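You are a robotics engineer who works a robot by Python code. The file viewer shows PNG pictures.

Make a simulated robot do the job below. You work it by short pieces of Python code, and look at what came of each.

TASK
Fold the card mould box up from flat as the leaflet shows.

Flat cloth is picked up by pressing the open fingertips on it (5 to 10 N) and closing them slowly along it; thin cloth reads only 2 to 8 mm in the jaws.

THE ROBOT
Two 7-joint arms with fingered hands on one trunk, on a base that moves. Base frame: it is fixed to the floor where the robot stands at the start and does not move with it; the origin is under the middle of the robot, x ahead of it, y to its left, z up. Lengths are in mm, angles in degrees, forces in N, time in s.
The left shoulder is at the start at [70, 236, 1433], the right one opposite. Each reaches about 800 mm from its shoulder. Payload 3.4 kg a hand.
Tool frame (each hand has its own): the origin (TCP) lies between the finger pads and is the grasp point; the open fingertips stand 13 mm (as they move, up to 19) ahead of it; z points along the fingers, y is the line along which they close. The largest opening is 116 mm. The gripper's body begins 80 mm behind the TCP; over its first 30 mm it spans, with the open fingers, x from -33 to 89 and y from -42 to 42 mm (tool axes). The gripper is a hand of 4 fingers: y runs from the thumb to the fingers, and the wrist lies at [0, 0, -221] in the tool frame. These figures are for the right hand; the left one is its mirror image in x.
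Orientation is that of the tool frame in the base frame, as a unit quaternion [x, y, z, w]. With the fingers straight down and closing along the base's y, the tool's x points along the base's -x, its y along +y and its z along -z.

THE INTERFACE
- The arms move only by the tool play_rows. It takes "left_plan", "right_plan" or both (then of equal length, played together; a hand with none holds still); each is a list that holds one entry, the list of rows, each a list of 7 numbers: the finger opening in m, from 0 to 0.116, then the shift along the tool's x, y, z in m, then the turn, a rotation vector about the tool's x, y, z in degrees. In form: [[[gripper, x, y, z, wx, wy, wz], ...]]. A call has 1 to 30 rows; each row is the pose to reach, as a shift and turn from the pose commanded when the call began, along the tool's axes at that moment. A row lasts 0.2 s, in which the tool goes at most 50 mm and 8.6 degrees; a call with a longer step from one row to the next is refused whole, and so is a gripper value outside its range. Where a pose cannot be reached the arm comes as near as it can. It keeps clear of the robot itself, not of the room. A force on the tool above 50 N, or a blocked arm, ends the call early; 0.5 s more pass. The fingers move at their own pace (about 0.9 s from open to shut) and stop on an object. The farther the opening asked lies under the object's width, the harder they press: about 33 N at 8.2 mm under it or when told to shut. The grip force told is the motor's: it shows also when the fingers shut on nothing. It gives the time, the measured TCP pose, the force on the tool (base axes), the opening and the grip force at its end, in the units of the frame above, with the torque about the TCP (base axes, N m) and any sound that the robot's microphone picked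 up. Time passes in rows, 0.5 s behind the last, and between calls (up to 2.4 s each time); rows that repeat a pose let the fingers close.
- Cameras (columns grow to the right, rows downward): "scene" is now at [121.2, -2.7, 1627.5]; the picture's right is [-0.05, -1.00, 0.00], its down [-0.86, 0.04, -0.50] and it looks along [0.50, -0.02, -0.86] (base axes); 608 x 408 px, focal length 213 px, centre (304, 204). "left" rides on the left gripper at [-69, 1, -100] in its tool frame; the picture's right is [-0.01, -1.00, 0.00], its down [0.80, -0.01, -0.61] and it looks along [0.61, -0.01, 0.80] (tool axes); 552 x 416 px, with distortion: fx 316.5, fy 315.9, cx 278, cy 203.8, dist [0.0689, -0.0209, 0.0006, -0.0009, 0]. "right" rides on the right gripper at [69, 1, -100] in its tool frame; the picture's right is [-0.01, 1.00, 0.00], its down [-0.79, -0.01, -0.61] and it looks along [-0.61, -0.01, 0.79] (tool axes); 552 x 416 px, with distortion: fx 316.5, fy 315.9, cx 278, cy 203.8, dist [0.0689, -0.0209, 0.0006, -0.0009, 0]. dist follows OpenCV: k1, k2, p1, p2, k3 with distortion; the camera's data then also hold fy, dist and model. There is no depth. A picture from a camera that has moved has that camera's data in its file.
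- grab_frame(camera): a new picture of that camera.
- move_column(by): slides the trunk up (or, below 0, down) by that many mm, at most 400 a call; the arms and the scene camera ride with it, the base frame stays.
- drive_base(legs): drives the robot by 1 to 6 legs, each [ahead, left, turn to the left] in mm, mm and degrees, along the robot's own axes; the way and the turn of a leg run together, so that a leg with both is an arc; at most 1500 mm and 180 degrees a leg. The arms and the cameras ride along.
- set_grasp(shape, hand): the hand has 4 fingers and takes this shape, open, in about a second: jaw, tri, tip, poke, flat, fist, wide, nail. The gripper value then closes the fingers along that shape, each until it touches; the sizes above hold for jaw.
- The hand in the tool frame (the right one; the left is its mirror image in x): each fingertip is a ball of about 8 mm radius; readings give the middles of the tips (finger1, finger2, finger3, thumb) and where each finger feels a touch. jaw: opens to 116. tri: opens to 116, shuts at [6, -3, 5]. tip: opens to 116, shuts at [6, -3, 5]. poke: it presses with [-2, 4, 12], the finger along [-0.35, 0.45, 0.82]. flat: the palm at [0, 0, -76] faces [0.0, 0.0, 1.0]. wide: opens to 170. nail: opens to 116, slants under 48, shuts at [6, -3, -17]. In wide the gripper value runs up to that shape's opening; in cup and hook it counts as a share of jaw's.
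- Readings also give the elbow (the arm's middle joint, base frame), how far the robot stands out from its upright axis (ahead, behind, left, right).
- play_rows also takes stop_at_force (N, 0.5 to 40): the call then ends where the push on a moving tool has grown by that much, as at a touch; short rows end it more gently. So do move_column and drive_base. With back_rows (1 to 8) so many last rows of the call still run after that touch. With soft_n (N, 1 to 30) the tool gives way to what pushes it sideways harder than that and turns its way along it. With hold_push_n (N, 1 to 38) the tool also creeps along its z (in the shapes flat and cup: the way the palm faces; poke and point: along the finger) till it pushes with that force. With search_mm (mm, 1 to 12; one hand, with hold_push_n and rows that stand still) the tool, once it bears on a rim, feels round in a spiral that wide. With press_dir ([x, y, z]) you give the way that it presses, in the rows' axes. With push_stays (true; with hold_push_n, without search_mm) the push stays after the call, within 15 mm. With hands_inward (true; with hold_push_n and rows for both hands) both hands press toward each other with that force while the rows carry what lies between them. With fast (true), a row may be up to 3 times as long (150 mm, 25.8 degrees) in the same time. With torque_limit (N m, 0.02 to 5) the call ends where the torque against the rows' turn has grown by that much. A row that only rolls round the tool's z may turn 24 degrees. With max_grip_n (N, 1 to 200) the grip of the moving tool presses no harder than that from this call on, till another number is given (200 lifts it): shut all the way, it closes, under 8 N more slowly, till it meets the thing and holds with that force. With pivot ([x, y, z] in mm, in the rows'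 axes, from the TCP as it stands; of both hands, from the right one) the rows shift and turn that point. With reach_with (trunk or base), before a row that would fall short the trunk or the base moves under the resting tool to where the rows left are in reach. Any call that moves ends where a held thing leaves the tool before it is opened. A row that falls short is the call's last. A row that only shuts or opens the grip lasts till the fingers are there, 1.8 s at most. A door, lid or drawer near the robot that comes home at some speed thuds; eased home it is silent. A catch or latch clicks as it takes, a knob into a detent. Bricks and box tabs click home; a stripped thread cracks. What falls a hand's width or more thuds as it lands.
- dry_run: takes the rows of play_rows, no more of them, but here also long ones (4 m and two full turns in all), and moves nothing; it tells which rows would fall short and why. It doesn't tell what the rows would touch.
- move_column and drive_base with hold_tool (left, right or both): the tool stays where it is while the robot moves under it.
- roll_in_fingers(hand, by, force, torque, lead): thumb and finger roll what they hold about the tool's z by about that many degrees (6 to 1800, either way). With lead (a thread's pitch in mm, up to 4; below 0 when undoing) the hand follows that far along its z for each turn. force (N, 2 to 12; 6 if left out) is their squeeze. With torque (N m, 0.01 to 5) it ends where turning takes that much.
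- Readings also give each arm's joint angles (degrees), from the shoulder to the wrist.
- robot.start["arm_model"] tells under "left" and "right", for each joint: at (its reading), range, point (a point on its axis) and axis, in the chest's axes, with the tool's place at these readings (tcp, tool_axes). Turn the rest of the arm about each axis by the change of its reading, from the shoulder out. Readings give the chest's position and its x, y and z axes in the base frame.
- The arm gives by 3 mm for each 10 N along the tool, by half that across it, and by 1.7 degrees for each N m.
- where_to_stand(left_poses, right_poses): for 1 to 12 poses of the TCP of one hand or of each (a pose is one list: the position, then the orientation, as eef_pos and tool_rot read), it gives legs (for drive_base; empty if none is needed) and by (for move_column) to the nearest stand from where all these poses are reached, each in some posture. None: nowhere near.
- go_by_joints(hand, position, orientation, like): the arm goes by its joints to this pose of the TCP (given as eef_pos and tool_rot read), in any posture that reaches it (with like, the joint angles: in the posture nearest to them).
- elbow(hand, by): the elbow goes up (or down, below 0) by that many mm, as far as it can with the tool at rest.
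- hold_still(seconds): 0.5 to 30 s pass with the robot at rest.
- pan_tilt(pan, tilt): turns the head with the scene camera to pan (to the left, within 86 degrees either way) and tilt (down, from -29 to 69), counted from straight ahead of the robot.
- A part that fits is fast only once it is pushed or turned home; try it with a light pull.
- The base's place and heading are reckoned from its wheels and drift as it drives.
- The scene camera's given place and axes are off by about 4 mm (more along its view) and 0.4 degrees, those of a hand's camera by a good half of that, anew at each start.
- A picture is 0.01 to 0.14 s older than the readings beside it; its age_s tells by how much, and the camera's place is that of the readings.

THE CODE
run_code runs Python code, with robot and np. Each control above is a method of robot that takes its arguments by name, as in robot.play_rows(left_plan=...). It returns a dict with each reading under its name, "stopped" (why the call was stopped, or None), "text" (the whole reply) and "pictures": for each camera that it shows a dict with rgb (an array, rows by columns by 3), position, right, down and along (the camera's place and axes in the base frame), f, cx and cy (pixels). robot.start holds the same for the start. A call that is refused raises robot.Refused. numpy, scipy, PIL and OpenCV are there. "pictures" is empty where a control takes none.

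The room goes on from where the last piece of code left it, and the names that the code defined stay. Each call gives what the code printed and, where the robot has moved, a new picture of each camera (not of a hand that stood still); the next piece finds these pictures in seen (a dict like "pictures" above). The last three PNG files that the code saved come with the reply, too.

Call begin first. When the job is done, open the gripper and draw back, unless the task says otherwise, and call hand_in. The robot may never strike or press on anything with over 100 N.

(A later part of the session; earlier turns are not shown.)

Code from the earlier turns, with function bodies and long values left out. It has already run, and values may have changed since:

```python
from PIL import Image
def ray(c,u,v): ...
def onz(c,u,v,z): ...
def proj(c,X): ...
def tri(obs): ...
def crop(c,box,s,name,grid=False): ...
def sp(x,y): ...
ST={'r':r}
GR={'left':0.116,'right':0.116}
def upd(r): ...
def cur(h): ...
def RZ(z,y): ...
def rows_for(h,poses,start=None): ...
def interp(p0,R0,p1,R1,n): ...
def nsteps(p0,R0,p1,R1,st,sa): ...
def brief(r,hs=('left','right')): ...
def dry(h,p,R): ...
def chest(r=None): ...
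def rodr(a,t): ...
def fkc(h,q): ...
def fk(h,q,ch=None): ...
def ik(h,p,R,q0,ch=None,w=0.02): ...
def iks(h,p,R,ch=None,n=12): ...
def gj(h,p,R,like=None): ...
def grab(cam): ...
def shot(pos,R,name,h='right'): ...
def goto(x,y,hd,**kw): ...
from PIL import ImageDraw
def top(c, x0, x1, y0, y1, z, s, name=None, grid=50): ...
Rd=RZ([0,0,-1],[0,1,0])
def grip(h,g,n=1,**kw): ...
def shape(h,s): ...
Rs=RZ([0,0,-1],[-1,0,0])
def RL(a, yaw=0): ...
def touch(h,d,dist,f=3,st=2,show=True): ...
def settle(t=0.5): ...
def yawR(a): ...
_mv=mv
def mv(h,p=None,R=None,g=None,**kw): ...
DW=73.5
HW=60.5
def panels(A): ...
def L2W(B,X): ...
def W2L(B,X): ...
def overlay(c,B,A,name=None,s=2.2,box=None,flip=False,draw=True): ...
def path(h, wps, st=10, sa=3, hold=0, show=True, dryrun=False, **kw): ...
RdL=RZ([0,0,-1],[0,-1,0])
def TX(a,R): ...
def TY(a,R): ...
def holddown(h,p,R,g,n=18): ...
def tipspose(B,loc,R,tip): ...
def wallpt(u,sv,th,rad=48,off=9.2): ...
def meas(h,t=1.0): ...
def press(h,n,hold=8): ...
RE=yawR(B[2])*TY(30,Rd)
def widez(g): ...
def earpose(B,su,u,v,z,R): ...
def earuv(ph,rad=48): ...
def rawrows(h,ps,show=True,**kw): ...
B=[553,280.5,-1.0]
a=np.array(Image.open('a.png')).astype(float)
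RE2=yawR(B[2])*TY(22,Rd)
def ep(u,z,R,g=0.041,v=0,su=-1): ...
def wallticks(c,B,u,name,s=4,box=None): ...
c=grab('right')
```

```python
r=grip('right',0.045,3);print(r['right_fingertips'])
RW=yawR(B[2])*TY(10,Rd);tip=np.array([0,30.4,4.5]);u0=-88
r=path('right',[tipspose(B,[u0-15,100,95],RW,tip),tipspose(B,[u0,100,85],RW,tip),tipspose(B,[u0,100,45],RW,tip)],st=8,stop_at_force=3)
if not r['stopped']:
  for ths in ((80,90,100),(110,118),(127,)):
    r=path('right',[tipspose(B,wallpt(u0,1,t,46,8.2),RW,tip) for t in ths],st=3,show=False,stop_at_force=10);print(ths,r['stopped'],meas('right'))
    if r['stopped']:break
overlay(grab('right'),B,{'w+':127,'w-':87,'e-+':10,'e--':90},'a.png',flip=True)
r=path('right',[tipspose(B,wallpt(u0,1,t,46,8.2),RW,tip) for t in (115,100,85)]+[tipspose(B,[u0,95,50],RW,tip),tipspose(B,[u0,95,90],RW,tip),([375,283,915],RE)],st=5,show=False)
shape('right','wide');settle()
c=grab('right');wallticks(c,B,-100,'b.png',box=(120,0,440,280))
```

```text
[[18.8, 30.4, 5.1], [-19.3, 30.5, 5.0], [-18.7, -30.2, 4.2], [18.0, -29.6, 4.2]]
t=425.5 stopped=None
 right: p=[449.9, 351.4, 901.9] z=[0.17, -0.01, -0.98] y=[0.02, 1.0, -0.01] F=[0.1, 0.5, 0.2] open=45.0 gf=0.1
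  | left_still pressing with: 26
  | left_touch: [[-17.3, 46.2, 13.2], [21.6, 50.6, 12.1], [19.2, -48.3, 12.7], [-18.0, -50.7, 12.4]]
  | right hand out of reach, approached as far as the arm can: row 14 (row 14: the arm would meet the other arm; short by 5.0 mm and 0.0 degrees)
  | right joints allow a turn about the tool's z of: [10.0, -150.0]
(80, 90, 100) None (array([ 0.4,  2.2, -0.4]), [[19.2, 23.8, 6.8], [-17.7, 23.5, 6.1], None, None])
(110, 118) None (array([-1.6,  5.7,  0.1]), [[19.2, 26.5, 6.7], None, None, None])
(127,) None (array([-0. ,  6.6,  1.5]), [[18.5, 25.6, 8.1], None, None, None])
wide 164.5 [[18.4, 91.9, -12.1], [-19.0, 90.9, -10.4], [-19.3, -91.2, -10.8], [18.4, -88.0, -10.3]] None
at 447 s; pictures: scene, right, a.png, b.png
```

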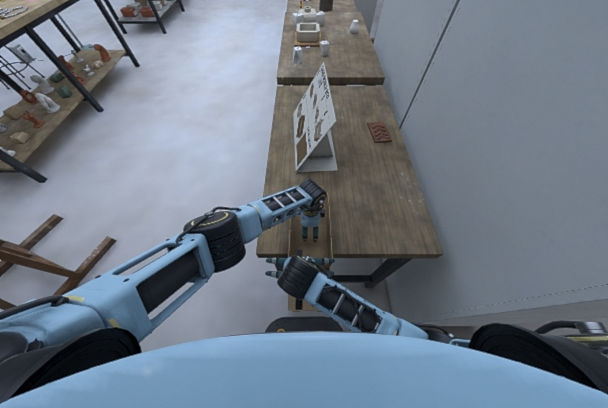

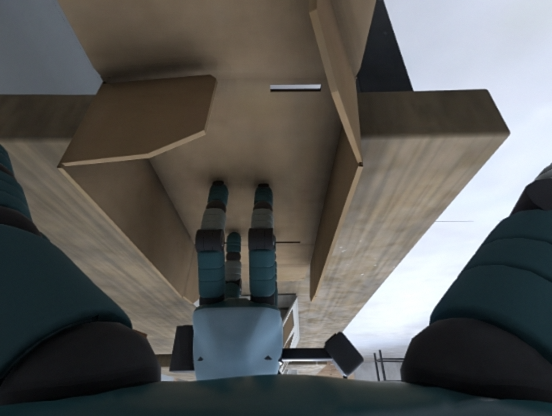

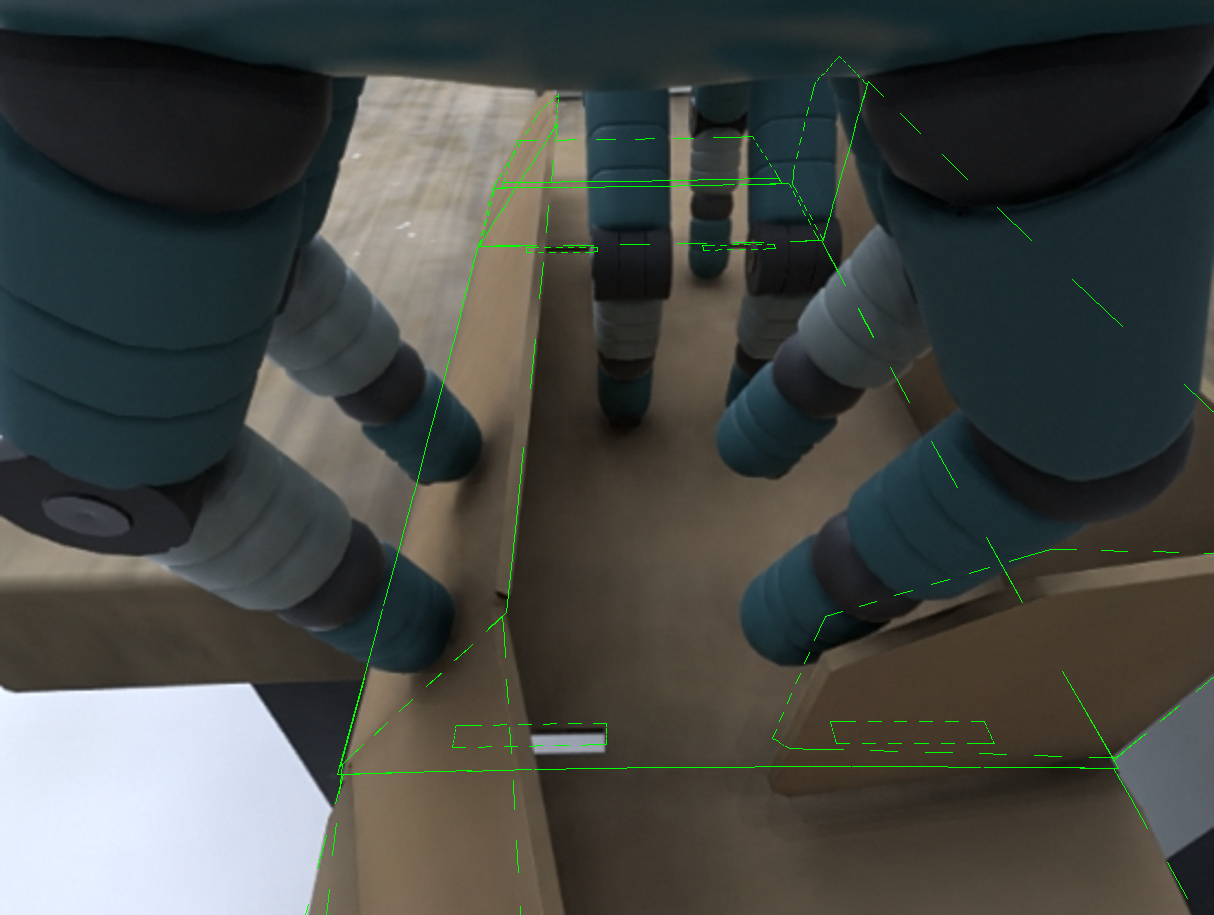

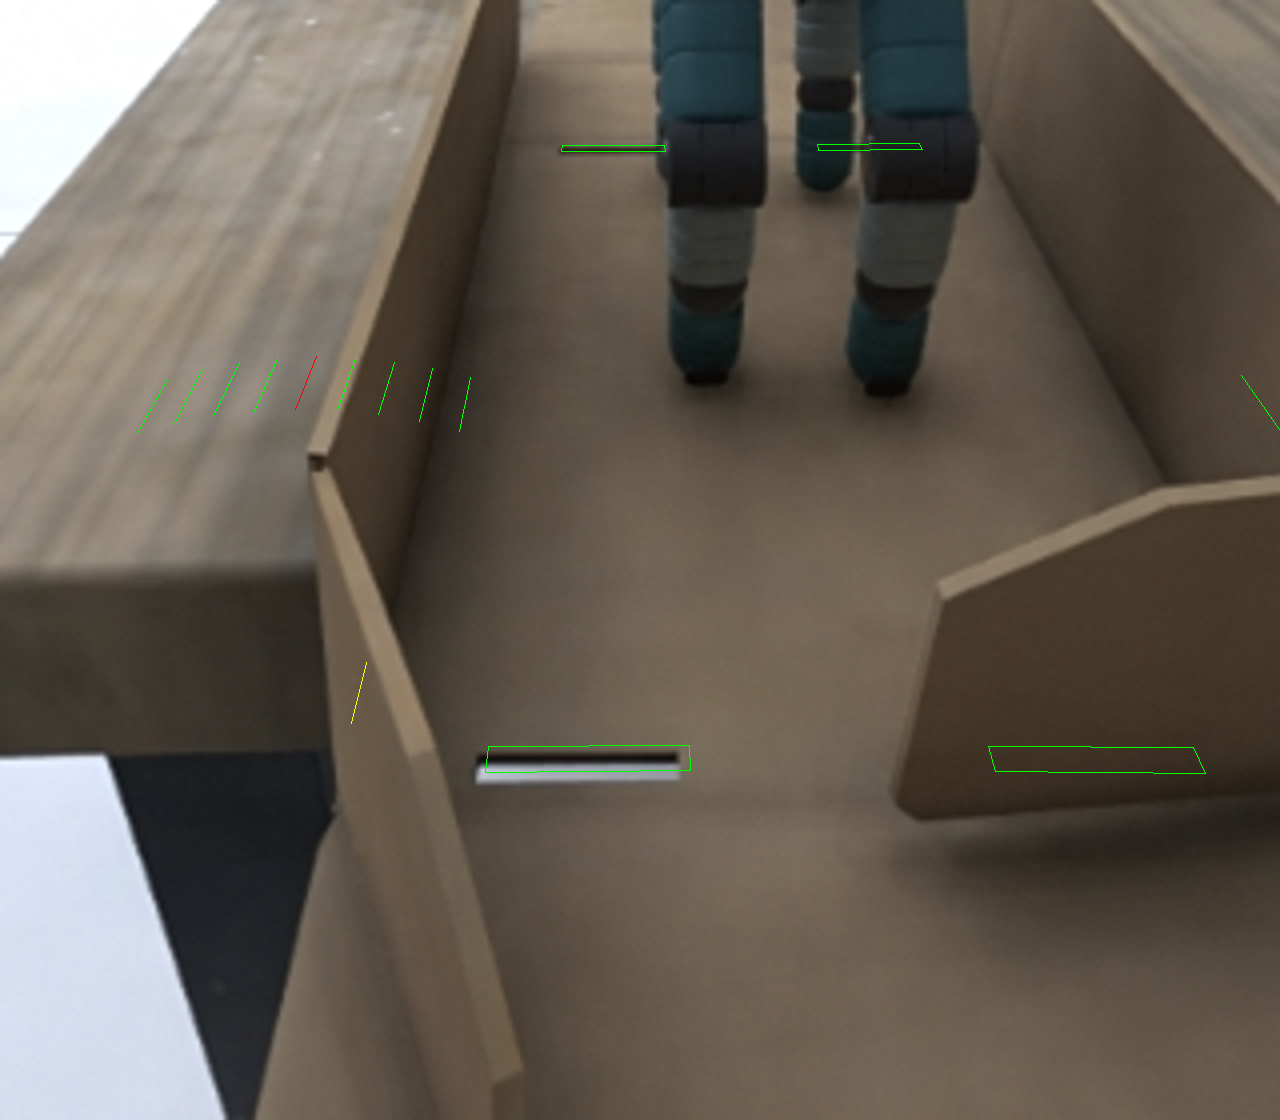

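```python
def bad(r): return bool(r['stopped']) or ('out of reach' in r['text'])
def path(h,wps,st=10,sa=3,hold=0,show=True,dryrun=False,**kw):
    if not dryrun and kw.pop('settle',True): settle()
    p0,R0=cur(h);start=(p0,R0);ps=[];g=GR[h]
    for w in wps:
        p,R=np.array(w[0],float),w[1];g1=w[2] if len(w)>2 else g
        n=nsteps(p0,R0,p,R,st,sa)
        ps+=[(a,b,g1 if abs(g1-g)/n<0.0032 else g+(g1-g)*(i+1)/n) for i,(a,b) in enumerate(interp(p0,R0,p,R,n))];p0,R0,g=p,R,g1
    ps+=[ps[-1]]*hold
    if dryrun:
        k=int(np.ceil(len(ps)/29));sub=ps[k-1::k]+[ps[-1]]
        t=robot.dry_run(**{h+'_plan':[rows_for(h,sub,start)]})['text'].split('\n')[0];print(t);return t.startswith('every')
    for i in range(0,len(ps),30):
        ch=ps[i:i+30]
        r=upd(robot.play_rows(**{h+'_plan':[rows_for(h,ch,start)]},**kw));start=ch[-1][:2];GR[h]=ch[-1][2]
        if bad(r):
            if not r['stopped']: r['stopped']='fell short'
            break
    if show or bad(r): brief(r,(h,))
    return r
settle();brief(ST['r'],('right',));print(ST['r']['right_joint angles'],ST['r']['right_elbow'])
r=grip('right',0.041,3)
def ep1(ph,z,R,sv=1,rad=46):
    u,v=earuv(ph,rad);return ep(u,z,R,v=sv*(v-28))
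wps=[ep1(8,85,RE2),ep1(8,31,RE2)]
if path('right',wps,dryrun=True):
    r=path('right',wps,st=7,stop_at_force=3)
    overlay(grab('right'),B,{'w+':93,'w-':87,'e-+':20,'e--':85},'a.png',flip=True)
```

```text
t=447.8 stopped=None
 right: p=[421.2, 310.1, 891.9] z=[0.35, -0.0, -0.94] y=[0.01, 1.0, 0.0] F=[0.0, 0.4, -1.1] open=167.5 gf=0.0
  | left_mean force: [0.37, -1.08, 25.25]
  | left_still pressing with: 26
  | left_touch: [[-16.3, 45.8, 13.3], [20.9, 50.6, 11.5], [20.0, -47.7, 12.8], [-17.8, -51.4, 11.8]]
  | right_mean force: [-0.28, 0.01, 0.29]
[-1.7, 8.3, -59.5, 109.1, -15.2, -90.7, -30.8] [190.8, 46.4, 1067.8]
every row is in reach
t=455.8 stopped=None
 right: p=[374.9, 331.6, 828.7] z=[0.37, -0.01, -0.93] y=[0.01, 1.0, -0.0] F=[-0.4, 0.5, 0.2] open=40.5 gf=0.1
  | left_still pressing with: 26
  | left_touch: [[-16.8, 46.5, 13.0], [20.6, 50.8, 12.1], [19.9, -48.0, 11.6], [-17.7, -50.5, 12.6]]
  | right joints allow a turn about the tool's z of: [80.0, -230.0]
at 456 s; pictures: scene, right, a.png
```

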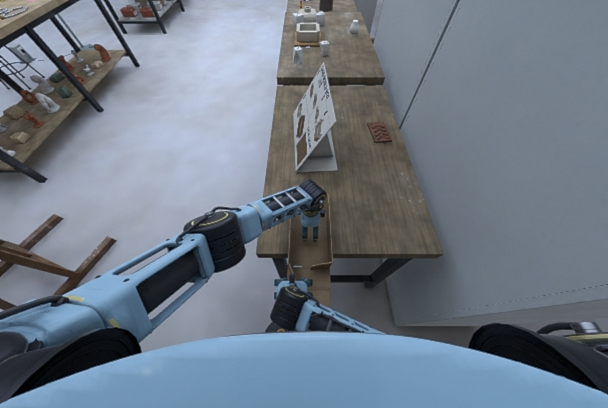

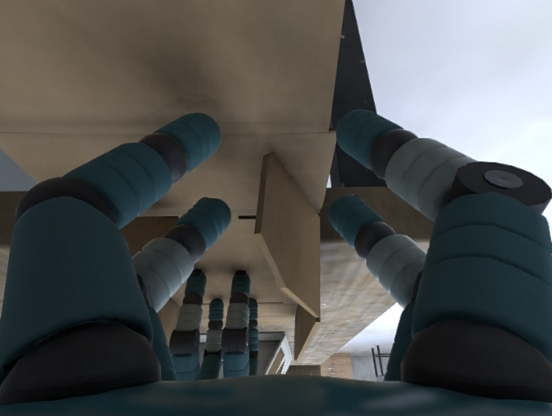

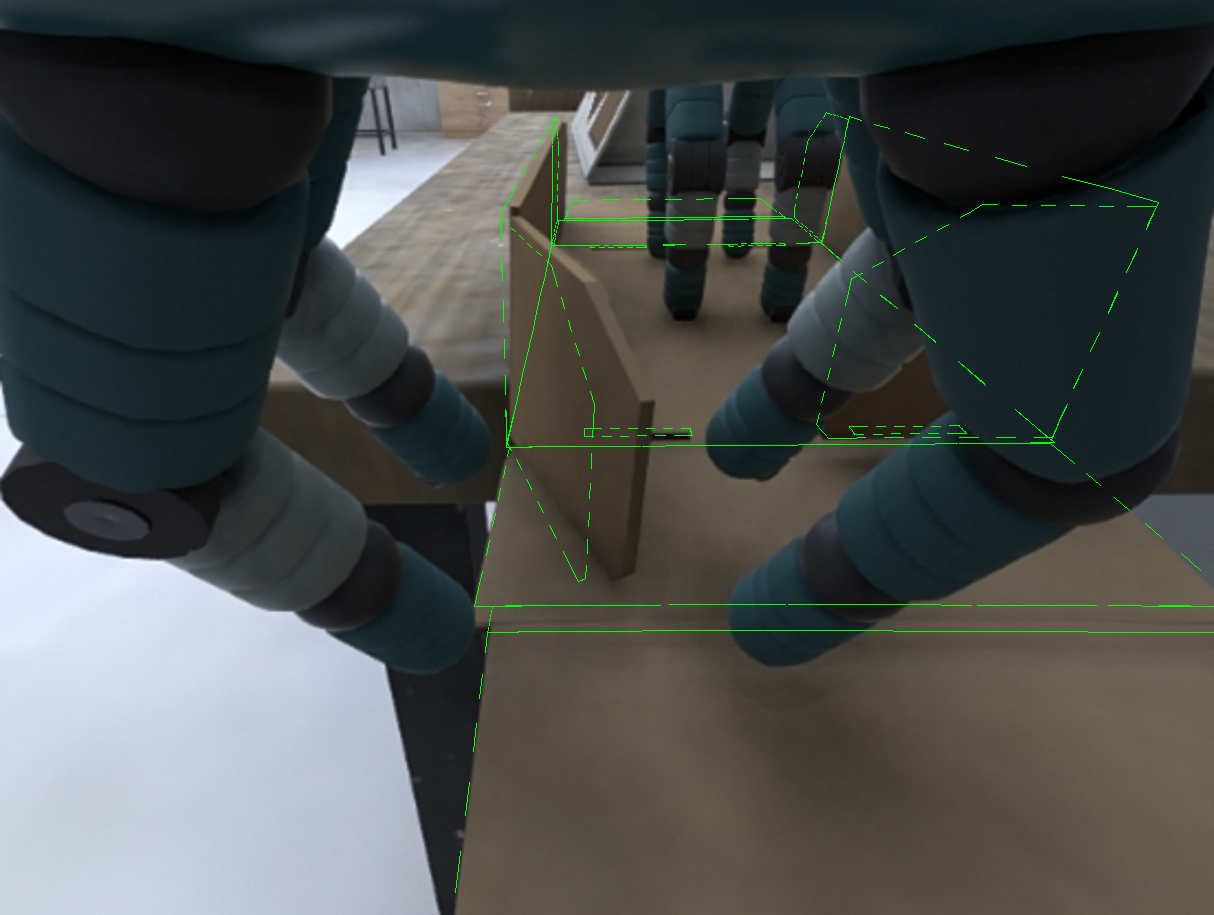

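```python
for phs in ((20,30,40,50),(60,70,80,90)):
    r=path('right',[ep1(p_,30,RE2) for p_ in phs],st=4,stop_at_force=5,show=False);print(phs,r['stopped'],meas('right'))
    if r['stopped']:break
if not r['stopped']:
  for u in (106,97,91):
    r=path('right',[ep(u,30,RE2)],st=3,stop_at_force=5,show=False);print(u,r['stopped'],meas('right'))
    if r['stopped']:break
overlay(grab('right'),B,{'w+':90,'w-':87,'e-+':122,'e--':122},'a.png',flip=True)
r=path('right',[ep(135,33,RE2)],st=4,show=False)
r=path('right',[ep(140,85,RE2)],st=8,show=False);settle()
overlay(grab('right'),B,{'w+':90,'w-':87,'e-+':90,'e--':90},'b.png',flip=True)
```

```text
(20, 30, 40, 50) None (array([-0. ,  0.5, -0.3]), [None, [-22.8, 24.3, 6.8], None, None])
(60, 70, 80, 90) None (array([-0.9, -0.1,  0.2]), [None, [-23.4, 31.7, 12.8], None, None])
106 None (array([-1.1,  0.1, -0.3]), [None, [-23.4, 31.0, 13.6], [-22.5, -31.1, 14.4], None])
97 None (array([-1.4,  0.1, -0.4]), [None, [-22.6, 35.8, 9.3], [-23.0, -32.9, 10.4], None])
91 None (array([-1.6,  0.1,  0.1]), [None, [-22.9, 35.7, 8.0], [-22.7, -35.5, 8.0], None])
at 479 s; pictures: scene, right, a.png, b.png
```

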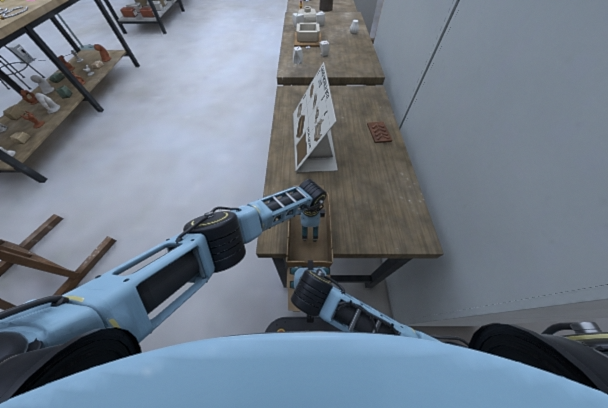

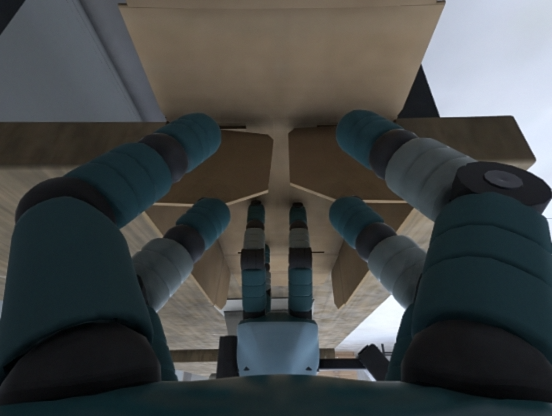

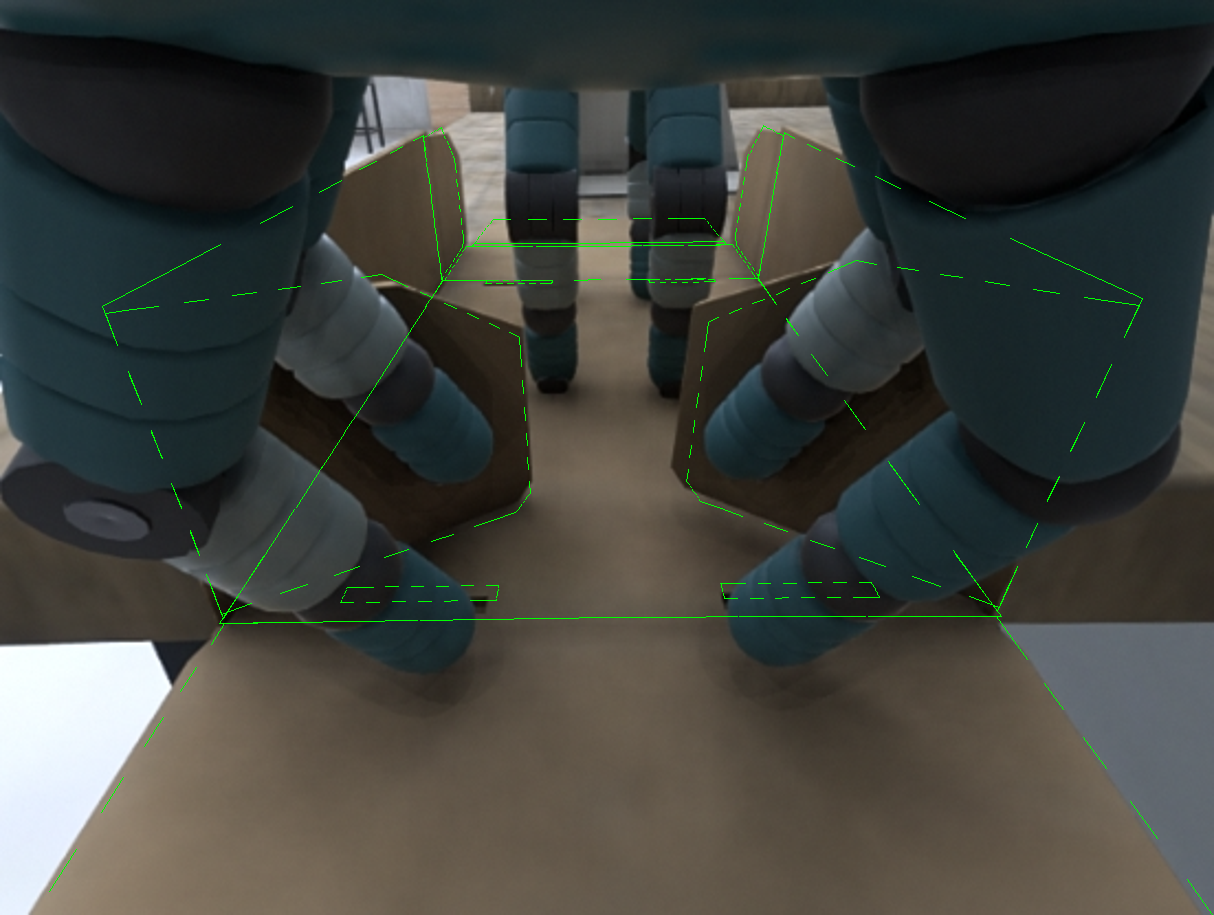

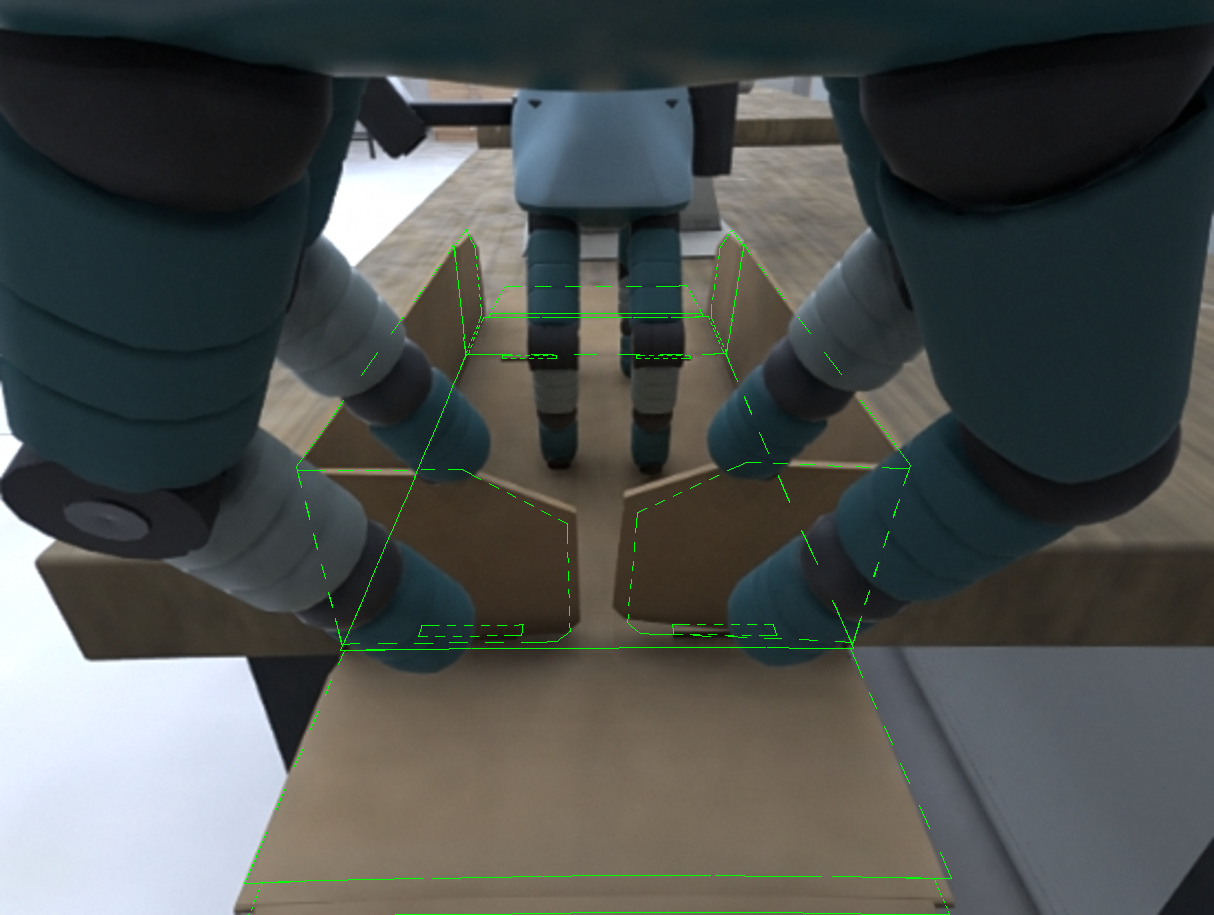

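```python
r=path('right',[([400,270,930],RE2),([400,70,960],Rd)],st=20,sa=5,show=False);brief(r,('right',))
p,R=cur('left');r=_mv('left',p+[0,0,20],R,st=5,show=False)
r=path('left',[([585,275,915],Rs,0.05)],st=20,show=False)
def gripwall(B,sv,R0,z=42,u=0): return (L2W(B,[u,sv*72.5,z+4]),yawR(B[2])*R0)
g0=gripwall(B,-1,RdL)
r=path('left',[(g0[0]+[0,0,60],g0[1])],st=20,sa=5);print(r['left_joint angles'])
wps=[g0]+[gripwall([B[0],B[1],B[2]-a],-1,RdL) for a in range(15,181,15)]
path('left',wps,dryrun=True)
settle();overlay(grab('left'),B,{'w+':90,'w-':87,'e-+':90,'e--':90},'a.png',flip=True)
```

```text
t=483.1 stopped=None
 right: p=[395.2, 70.4, 961.4] z=[0.0, 0.01, -1.0] y=[0.0, 1.0, 0.01] F=[0.3, -0.5, 0.8] open=41.3 gf=0.2
  | left_still pressing with: 26
  | left_touch: [[-17.2, 46.4, 13.3], [21.4, 50.7, 12.3], [19.8, -49.4, 12.1], [-18.1, -51.2, 11.2]]
  | right joints allow a turn about the tool's z of: [270.0, -140.0]
t=491.2 stopped=None
 left: p=[552.9, 206.6, 908.0] z=[0.0, -0.0, -1.0] y=[-0.02, -1.0, 0.0] F=[-0.1, -0.6, 0.4] open=49.2 gf=0.1
  | left joints allow a turn about the tool's z of: [330.0, -20.0]
[47.2, -9.7, -70.0, 57.7, -139.4, 86.6, 149.8]
every row is in reach
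at 492 s; pictures: scene, right, left, a.png
```

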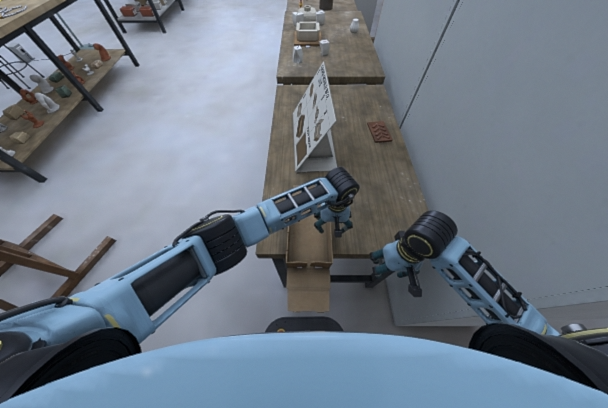

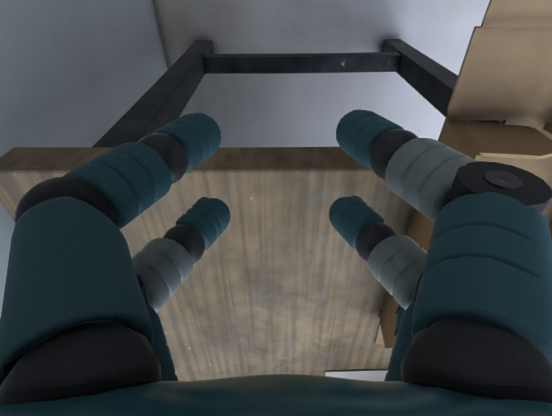

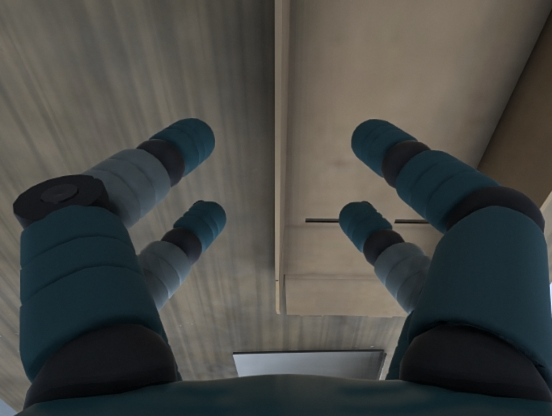

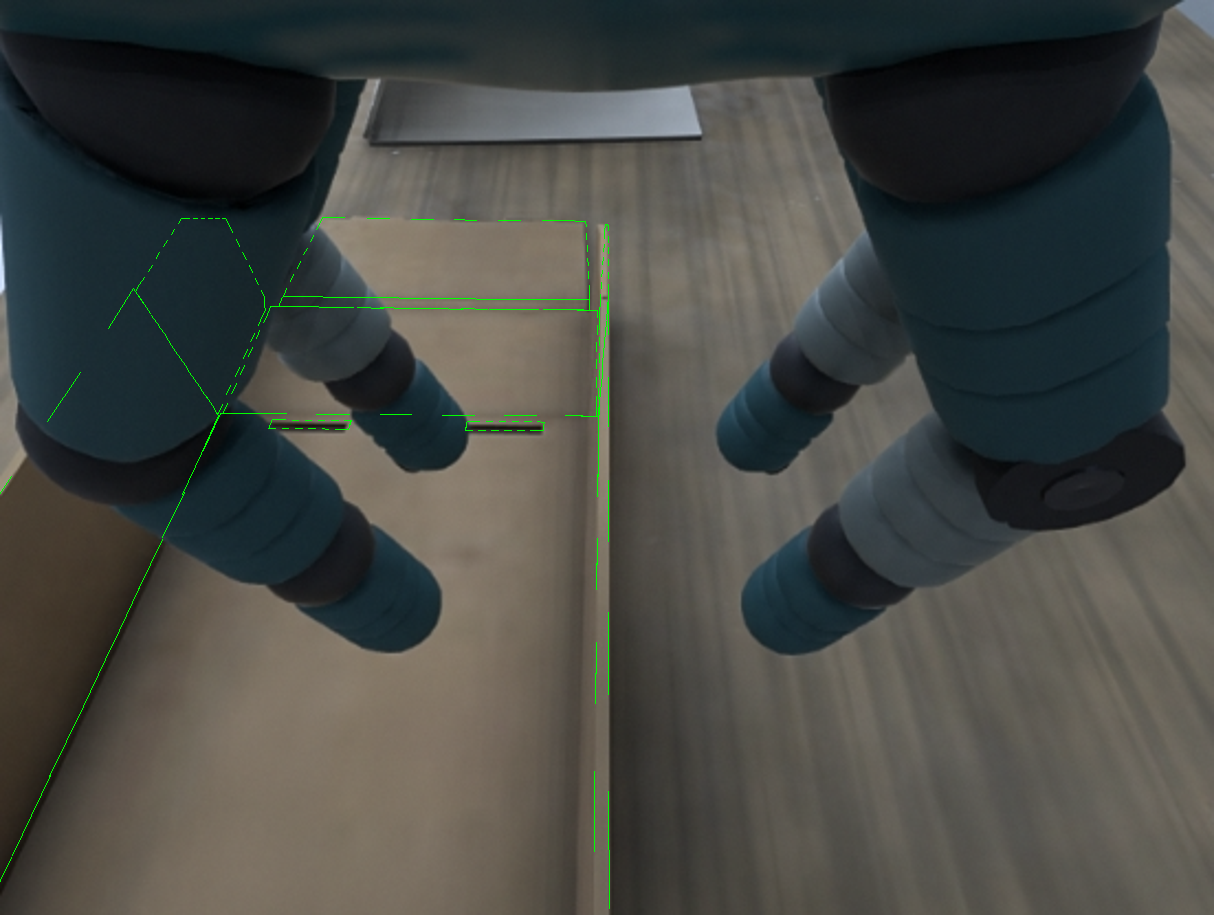

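```python
g0=gripwall(B,1,Rd)
r=path('left',[([553,280,925],yawR(-1)*Rs),(g0[0]+[0,0,60],g0[1])],st=20,sa=6);print(r['left_joint angles'])
B1=[590,365,90]
def turnwps(B0,B1,sv,R0,n=9,u=0): return [gripwall(np.array(B0)+(np.array(B1)-B0)*t,sv,R0,u=u) for t in np.arange(1,n+1)/n]
wps=turnwps(B,B1,1,Rd)
if path('left',[g0]+wps,dryrun=True):
    r=path('left',[g0],st=8,stop_at_force=3)
    if not r['stopped']:
        r=grip('left',0.0,2,max_grip_n=12);brief(r,('left',))
```

```text
t=498.8 stopped=None
 left: p=[553.7, 353.7, 907.9] z=[-0.0, 0.0, -1.0] y=[0.02, 1.0, -0.0] F=[-0.5, 0.9, 0.2] open=49.2 gf=0.1
  | left joints allow a turn about the tool's z of: [150.0, -220.0]
[62.7, 22.6, -93.6, 86.6, -115.1, 75.1, -22.7]
every row is in reach
t=502.3 stopped=None
 left: p=[554.6, 352.8, 846.4] z=[-0.0, 0.0, -1.0] y=[0.02, 1.0, 0.0] F=[-0.1, 0.6, 0.4] open=49.2 gf=0.0
  | left joints allow a turn about the tool's z of: [150.0, -220.0]
t=505.2 stopped=None
 left: p=[554.6, 352.9, 846.3] z=[-0.0, 0.0, -1.0] y=[0.02, 1.0, 0.0] F=[1.1, -0.1, -0.2] open=4.5 gf=11.3
  | left_mean force: [-0.01, 0.02, 0.12]
  | left_touch: [[-18.3, 0.9, 4.1], [19.1, 6.5, 1.9], [17.3, 3.4, 3.0], [-18.5, -1.6, 2.7]]
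  | right_mean force: [-0.07, 0.13, 0.13]
  | left joints allow a turn about the tool's z of: [150.0, -220.0]
at 505 s; pictures: scene, left
```

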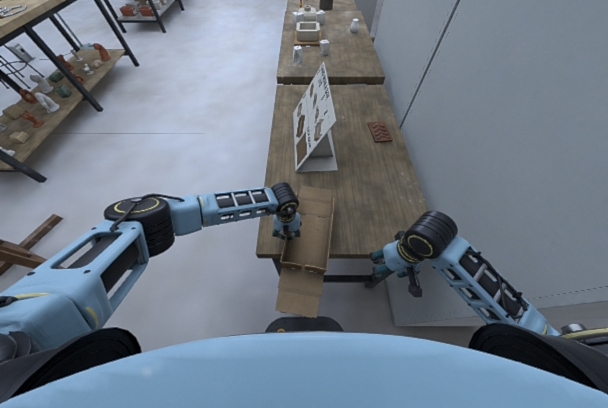

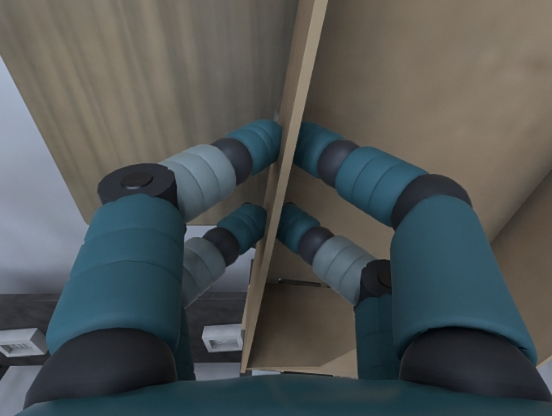

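```python
wps=turnwps(B,[590,365,94],1,Rd)
r=path('left',wps,st=8,sa=3,stop_at_force=8)
c=grab('scene');overlay(c,[590,365,90],{'w+':90,'w-':87,'e-+':90,'e--':90},'a.png',s=6,box=(190,170,400,310))
```

```text
t=514.0 stopped=None
 left: p=[515.1, 361.3, 848.4] z=[-0.0, 0.0, -1.0] y=[-1.0, -0.06, -0.0] F=[0.2, -0.8, 0.6] open=4.2 gf=12.1
  | left_touch: [[-17.6, 0.9, 4.8], [18.9, 5.7, 1.4], [17.8, 3.2, 2.3], [-19.4, -2.6, 3.8]]
  | left joints allow a turn about the tool's z of: [250.0, -120.0]
at 514 s; pictures: scene, left, a.png
```

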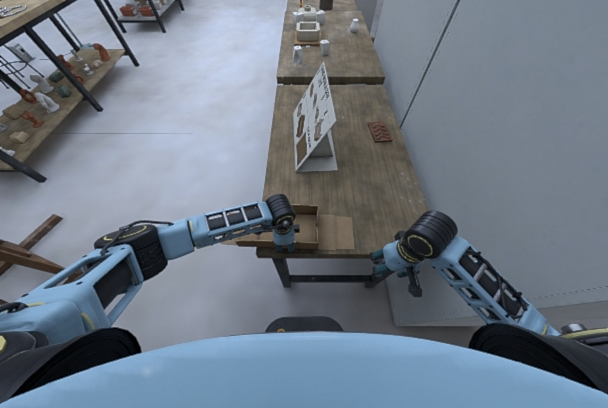

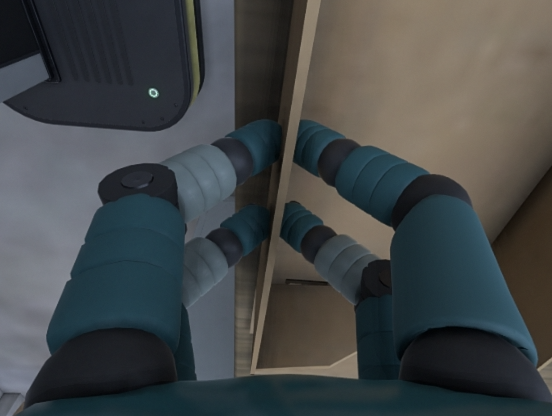

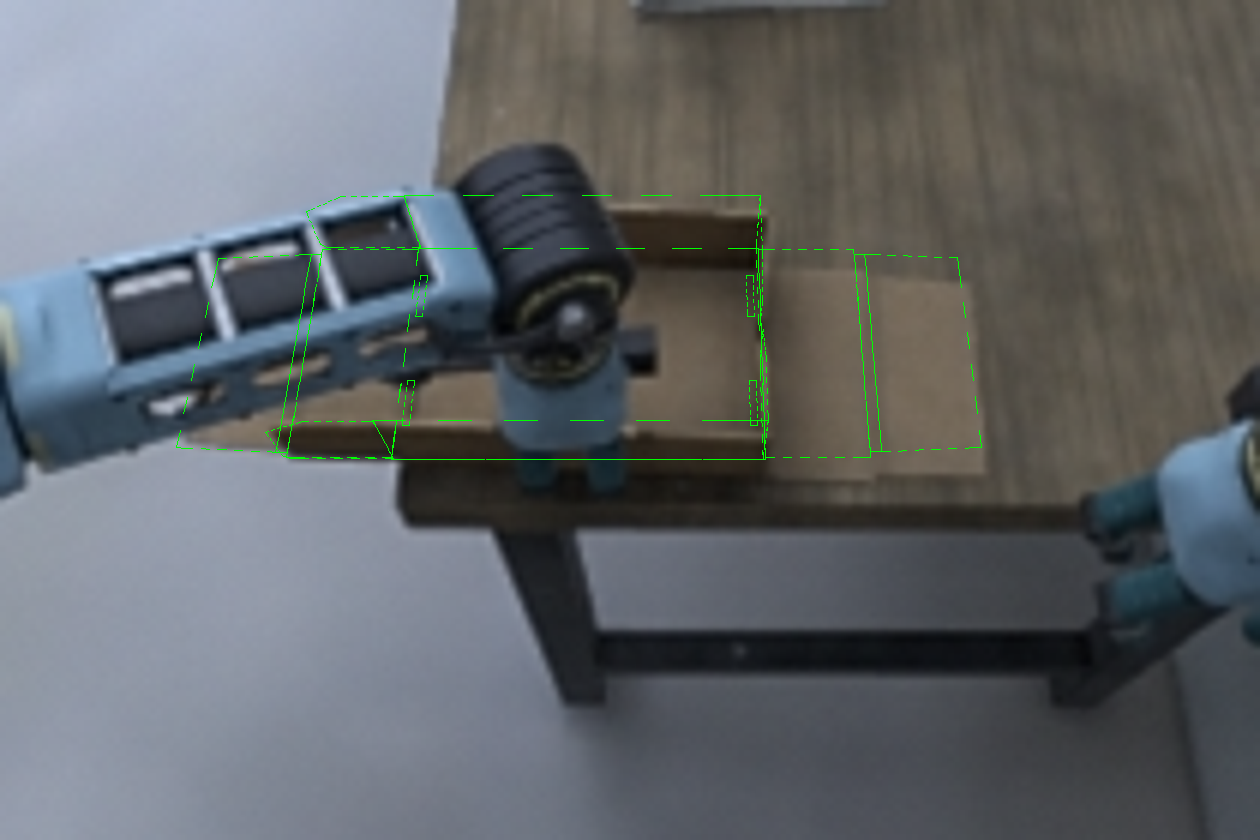

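```python
r=grip('left',0.05,2,max_grip_n=200);p,R=cur('left')
r=path('left',[(p+[0,0,60],R),([550,400,960],Rs,0.116)],st=15,show=False)
r=upd(robot.drive_base(legs=[[30,100,0]]));print(r['stopped'],r['robot x, y, heading'],r['chest position'])
r=path('left',[([585,470,980],Rs)],st=20,show=False)
shape('right','jaw')
r=path('right',[([560,200,960],Rs)],st=20,sa=6);settle()
cL=grab('left');cR=grab('right')
top(cL,450,720,80,660,802.7,2.2,'a.png');top(cR,450,720,80,660,802.7,2.2,'b.png')
```

```text
None [147.7, 398.6, -0.0] [149.3, 397.2, 1340.6]
jaw 115.3 [[18.6, 64.4, 4.4], [-19.2, 64.5, 5.6], [-18.9, -64.2, 5.3], [18.1, -65.6, 4.8]] None
t=527.6 stopped=None
 right: p=[556.6, 199.6, 960.8] z=[0.0, 0.0, -1.0] y=[-1.0, 0.0, -0.0] F=[0.0, 0.4, -0.4] open=114.9 gf=0.1
  | right joints allow a turn about the tool's z of: [330.0, -40.0]
at 528 s; pictures: scene, right, left, a.png, b.png
```

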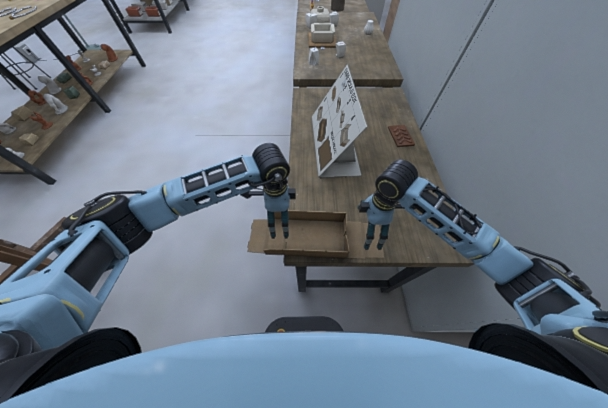

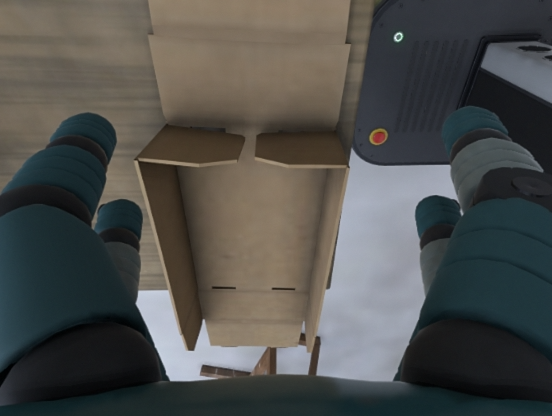

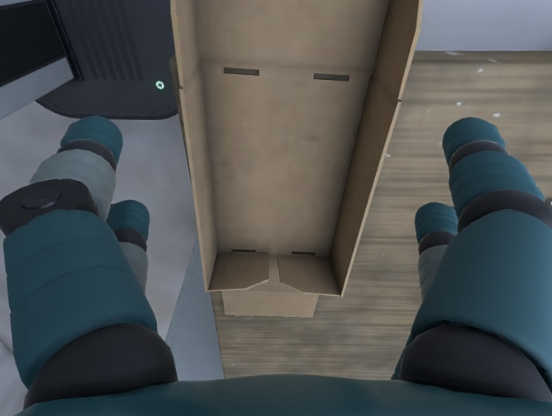

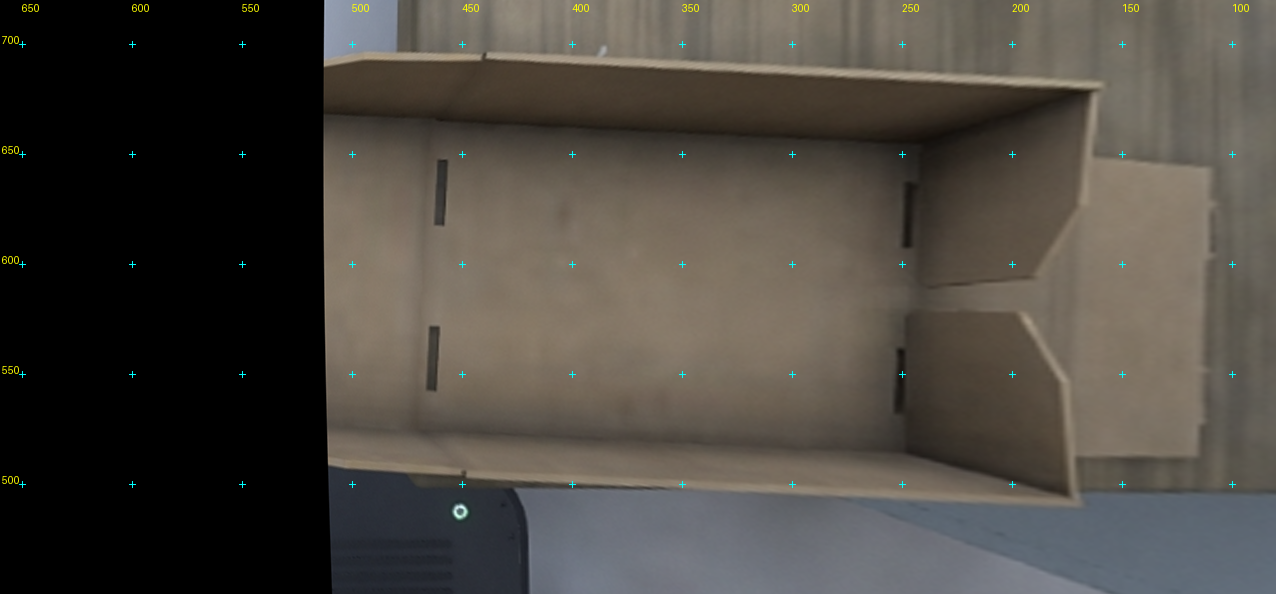

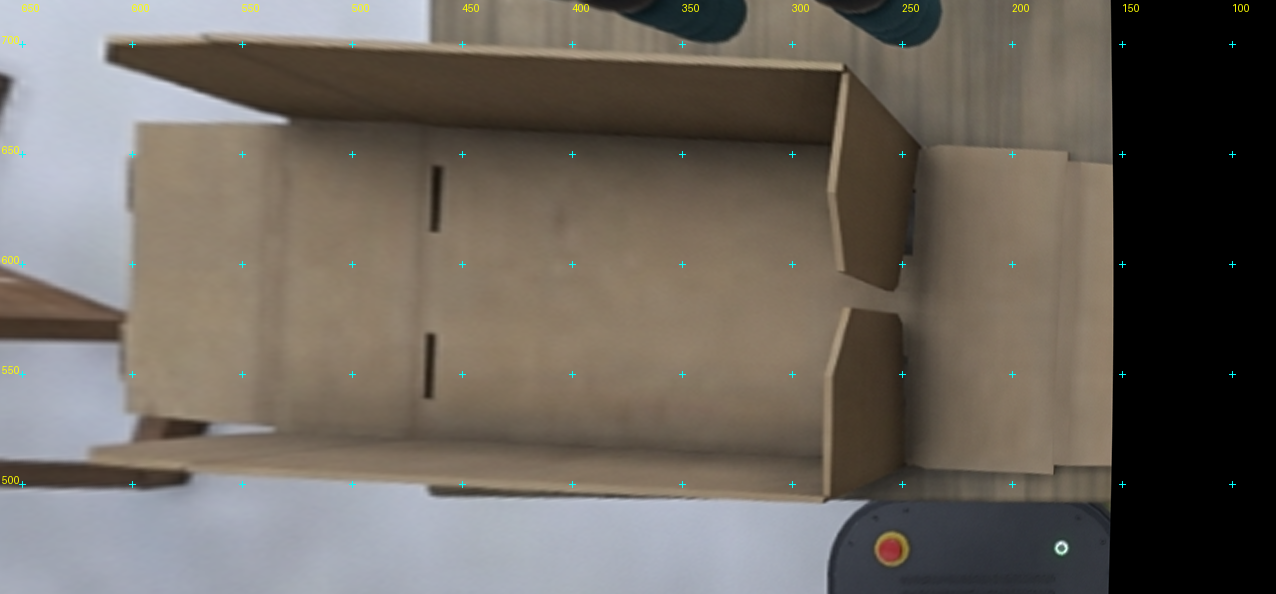

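```python
B=[588.3,355.8,87.2]
def RB(B,R): return yawR(B[2]-90)*R
RH=RB(B,TX(8,Rs))
ph=L2W(B,[-52,0,14.5])
r=path('left',[([590,540,930],RB(B,TX(-22,Rs)))],st=20,show=False)
r=mv('right',[ph[0],ph[1],930],RH,g=0.03,show=False)
r=holddown('right',ph,RH,0.03,14)
settle();c=grab('left');wallticks(c,B,88,'a.png',s=3,box=(70,0,490,330))
```

```text
t=541.6 stopped=None
 right: p=[584.3, 303.0, 819.7] z=[0.01, 0.13, -0.99] y=[-1.0, 0.05, -0.0] F=[-1.4, 0.6, 14.9] open=29.9 gf=0.1
  | left_mean force: [-0.06, 0.16, -0.09]
  | right_mean force: [-0.81, -0.21, 12.95]
  | right_still pressing with: 14
  | right_touch: [[23.3, 24.5, 13.0], -, -, [23.4, -24.6, 13.9]]
  | right joints allow a turn about the tool's z of: [190.0, -40.0]
at 542 s; pictures: scene, right, left, a.png
```

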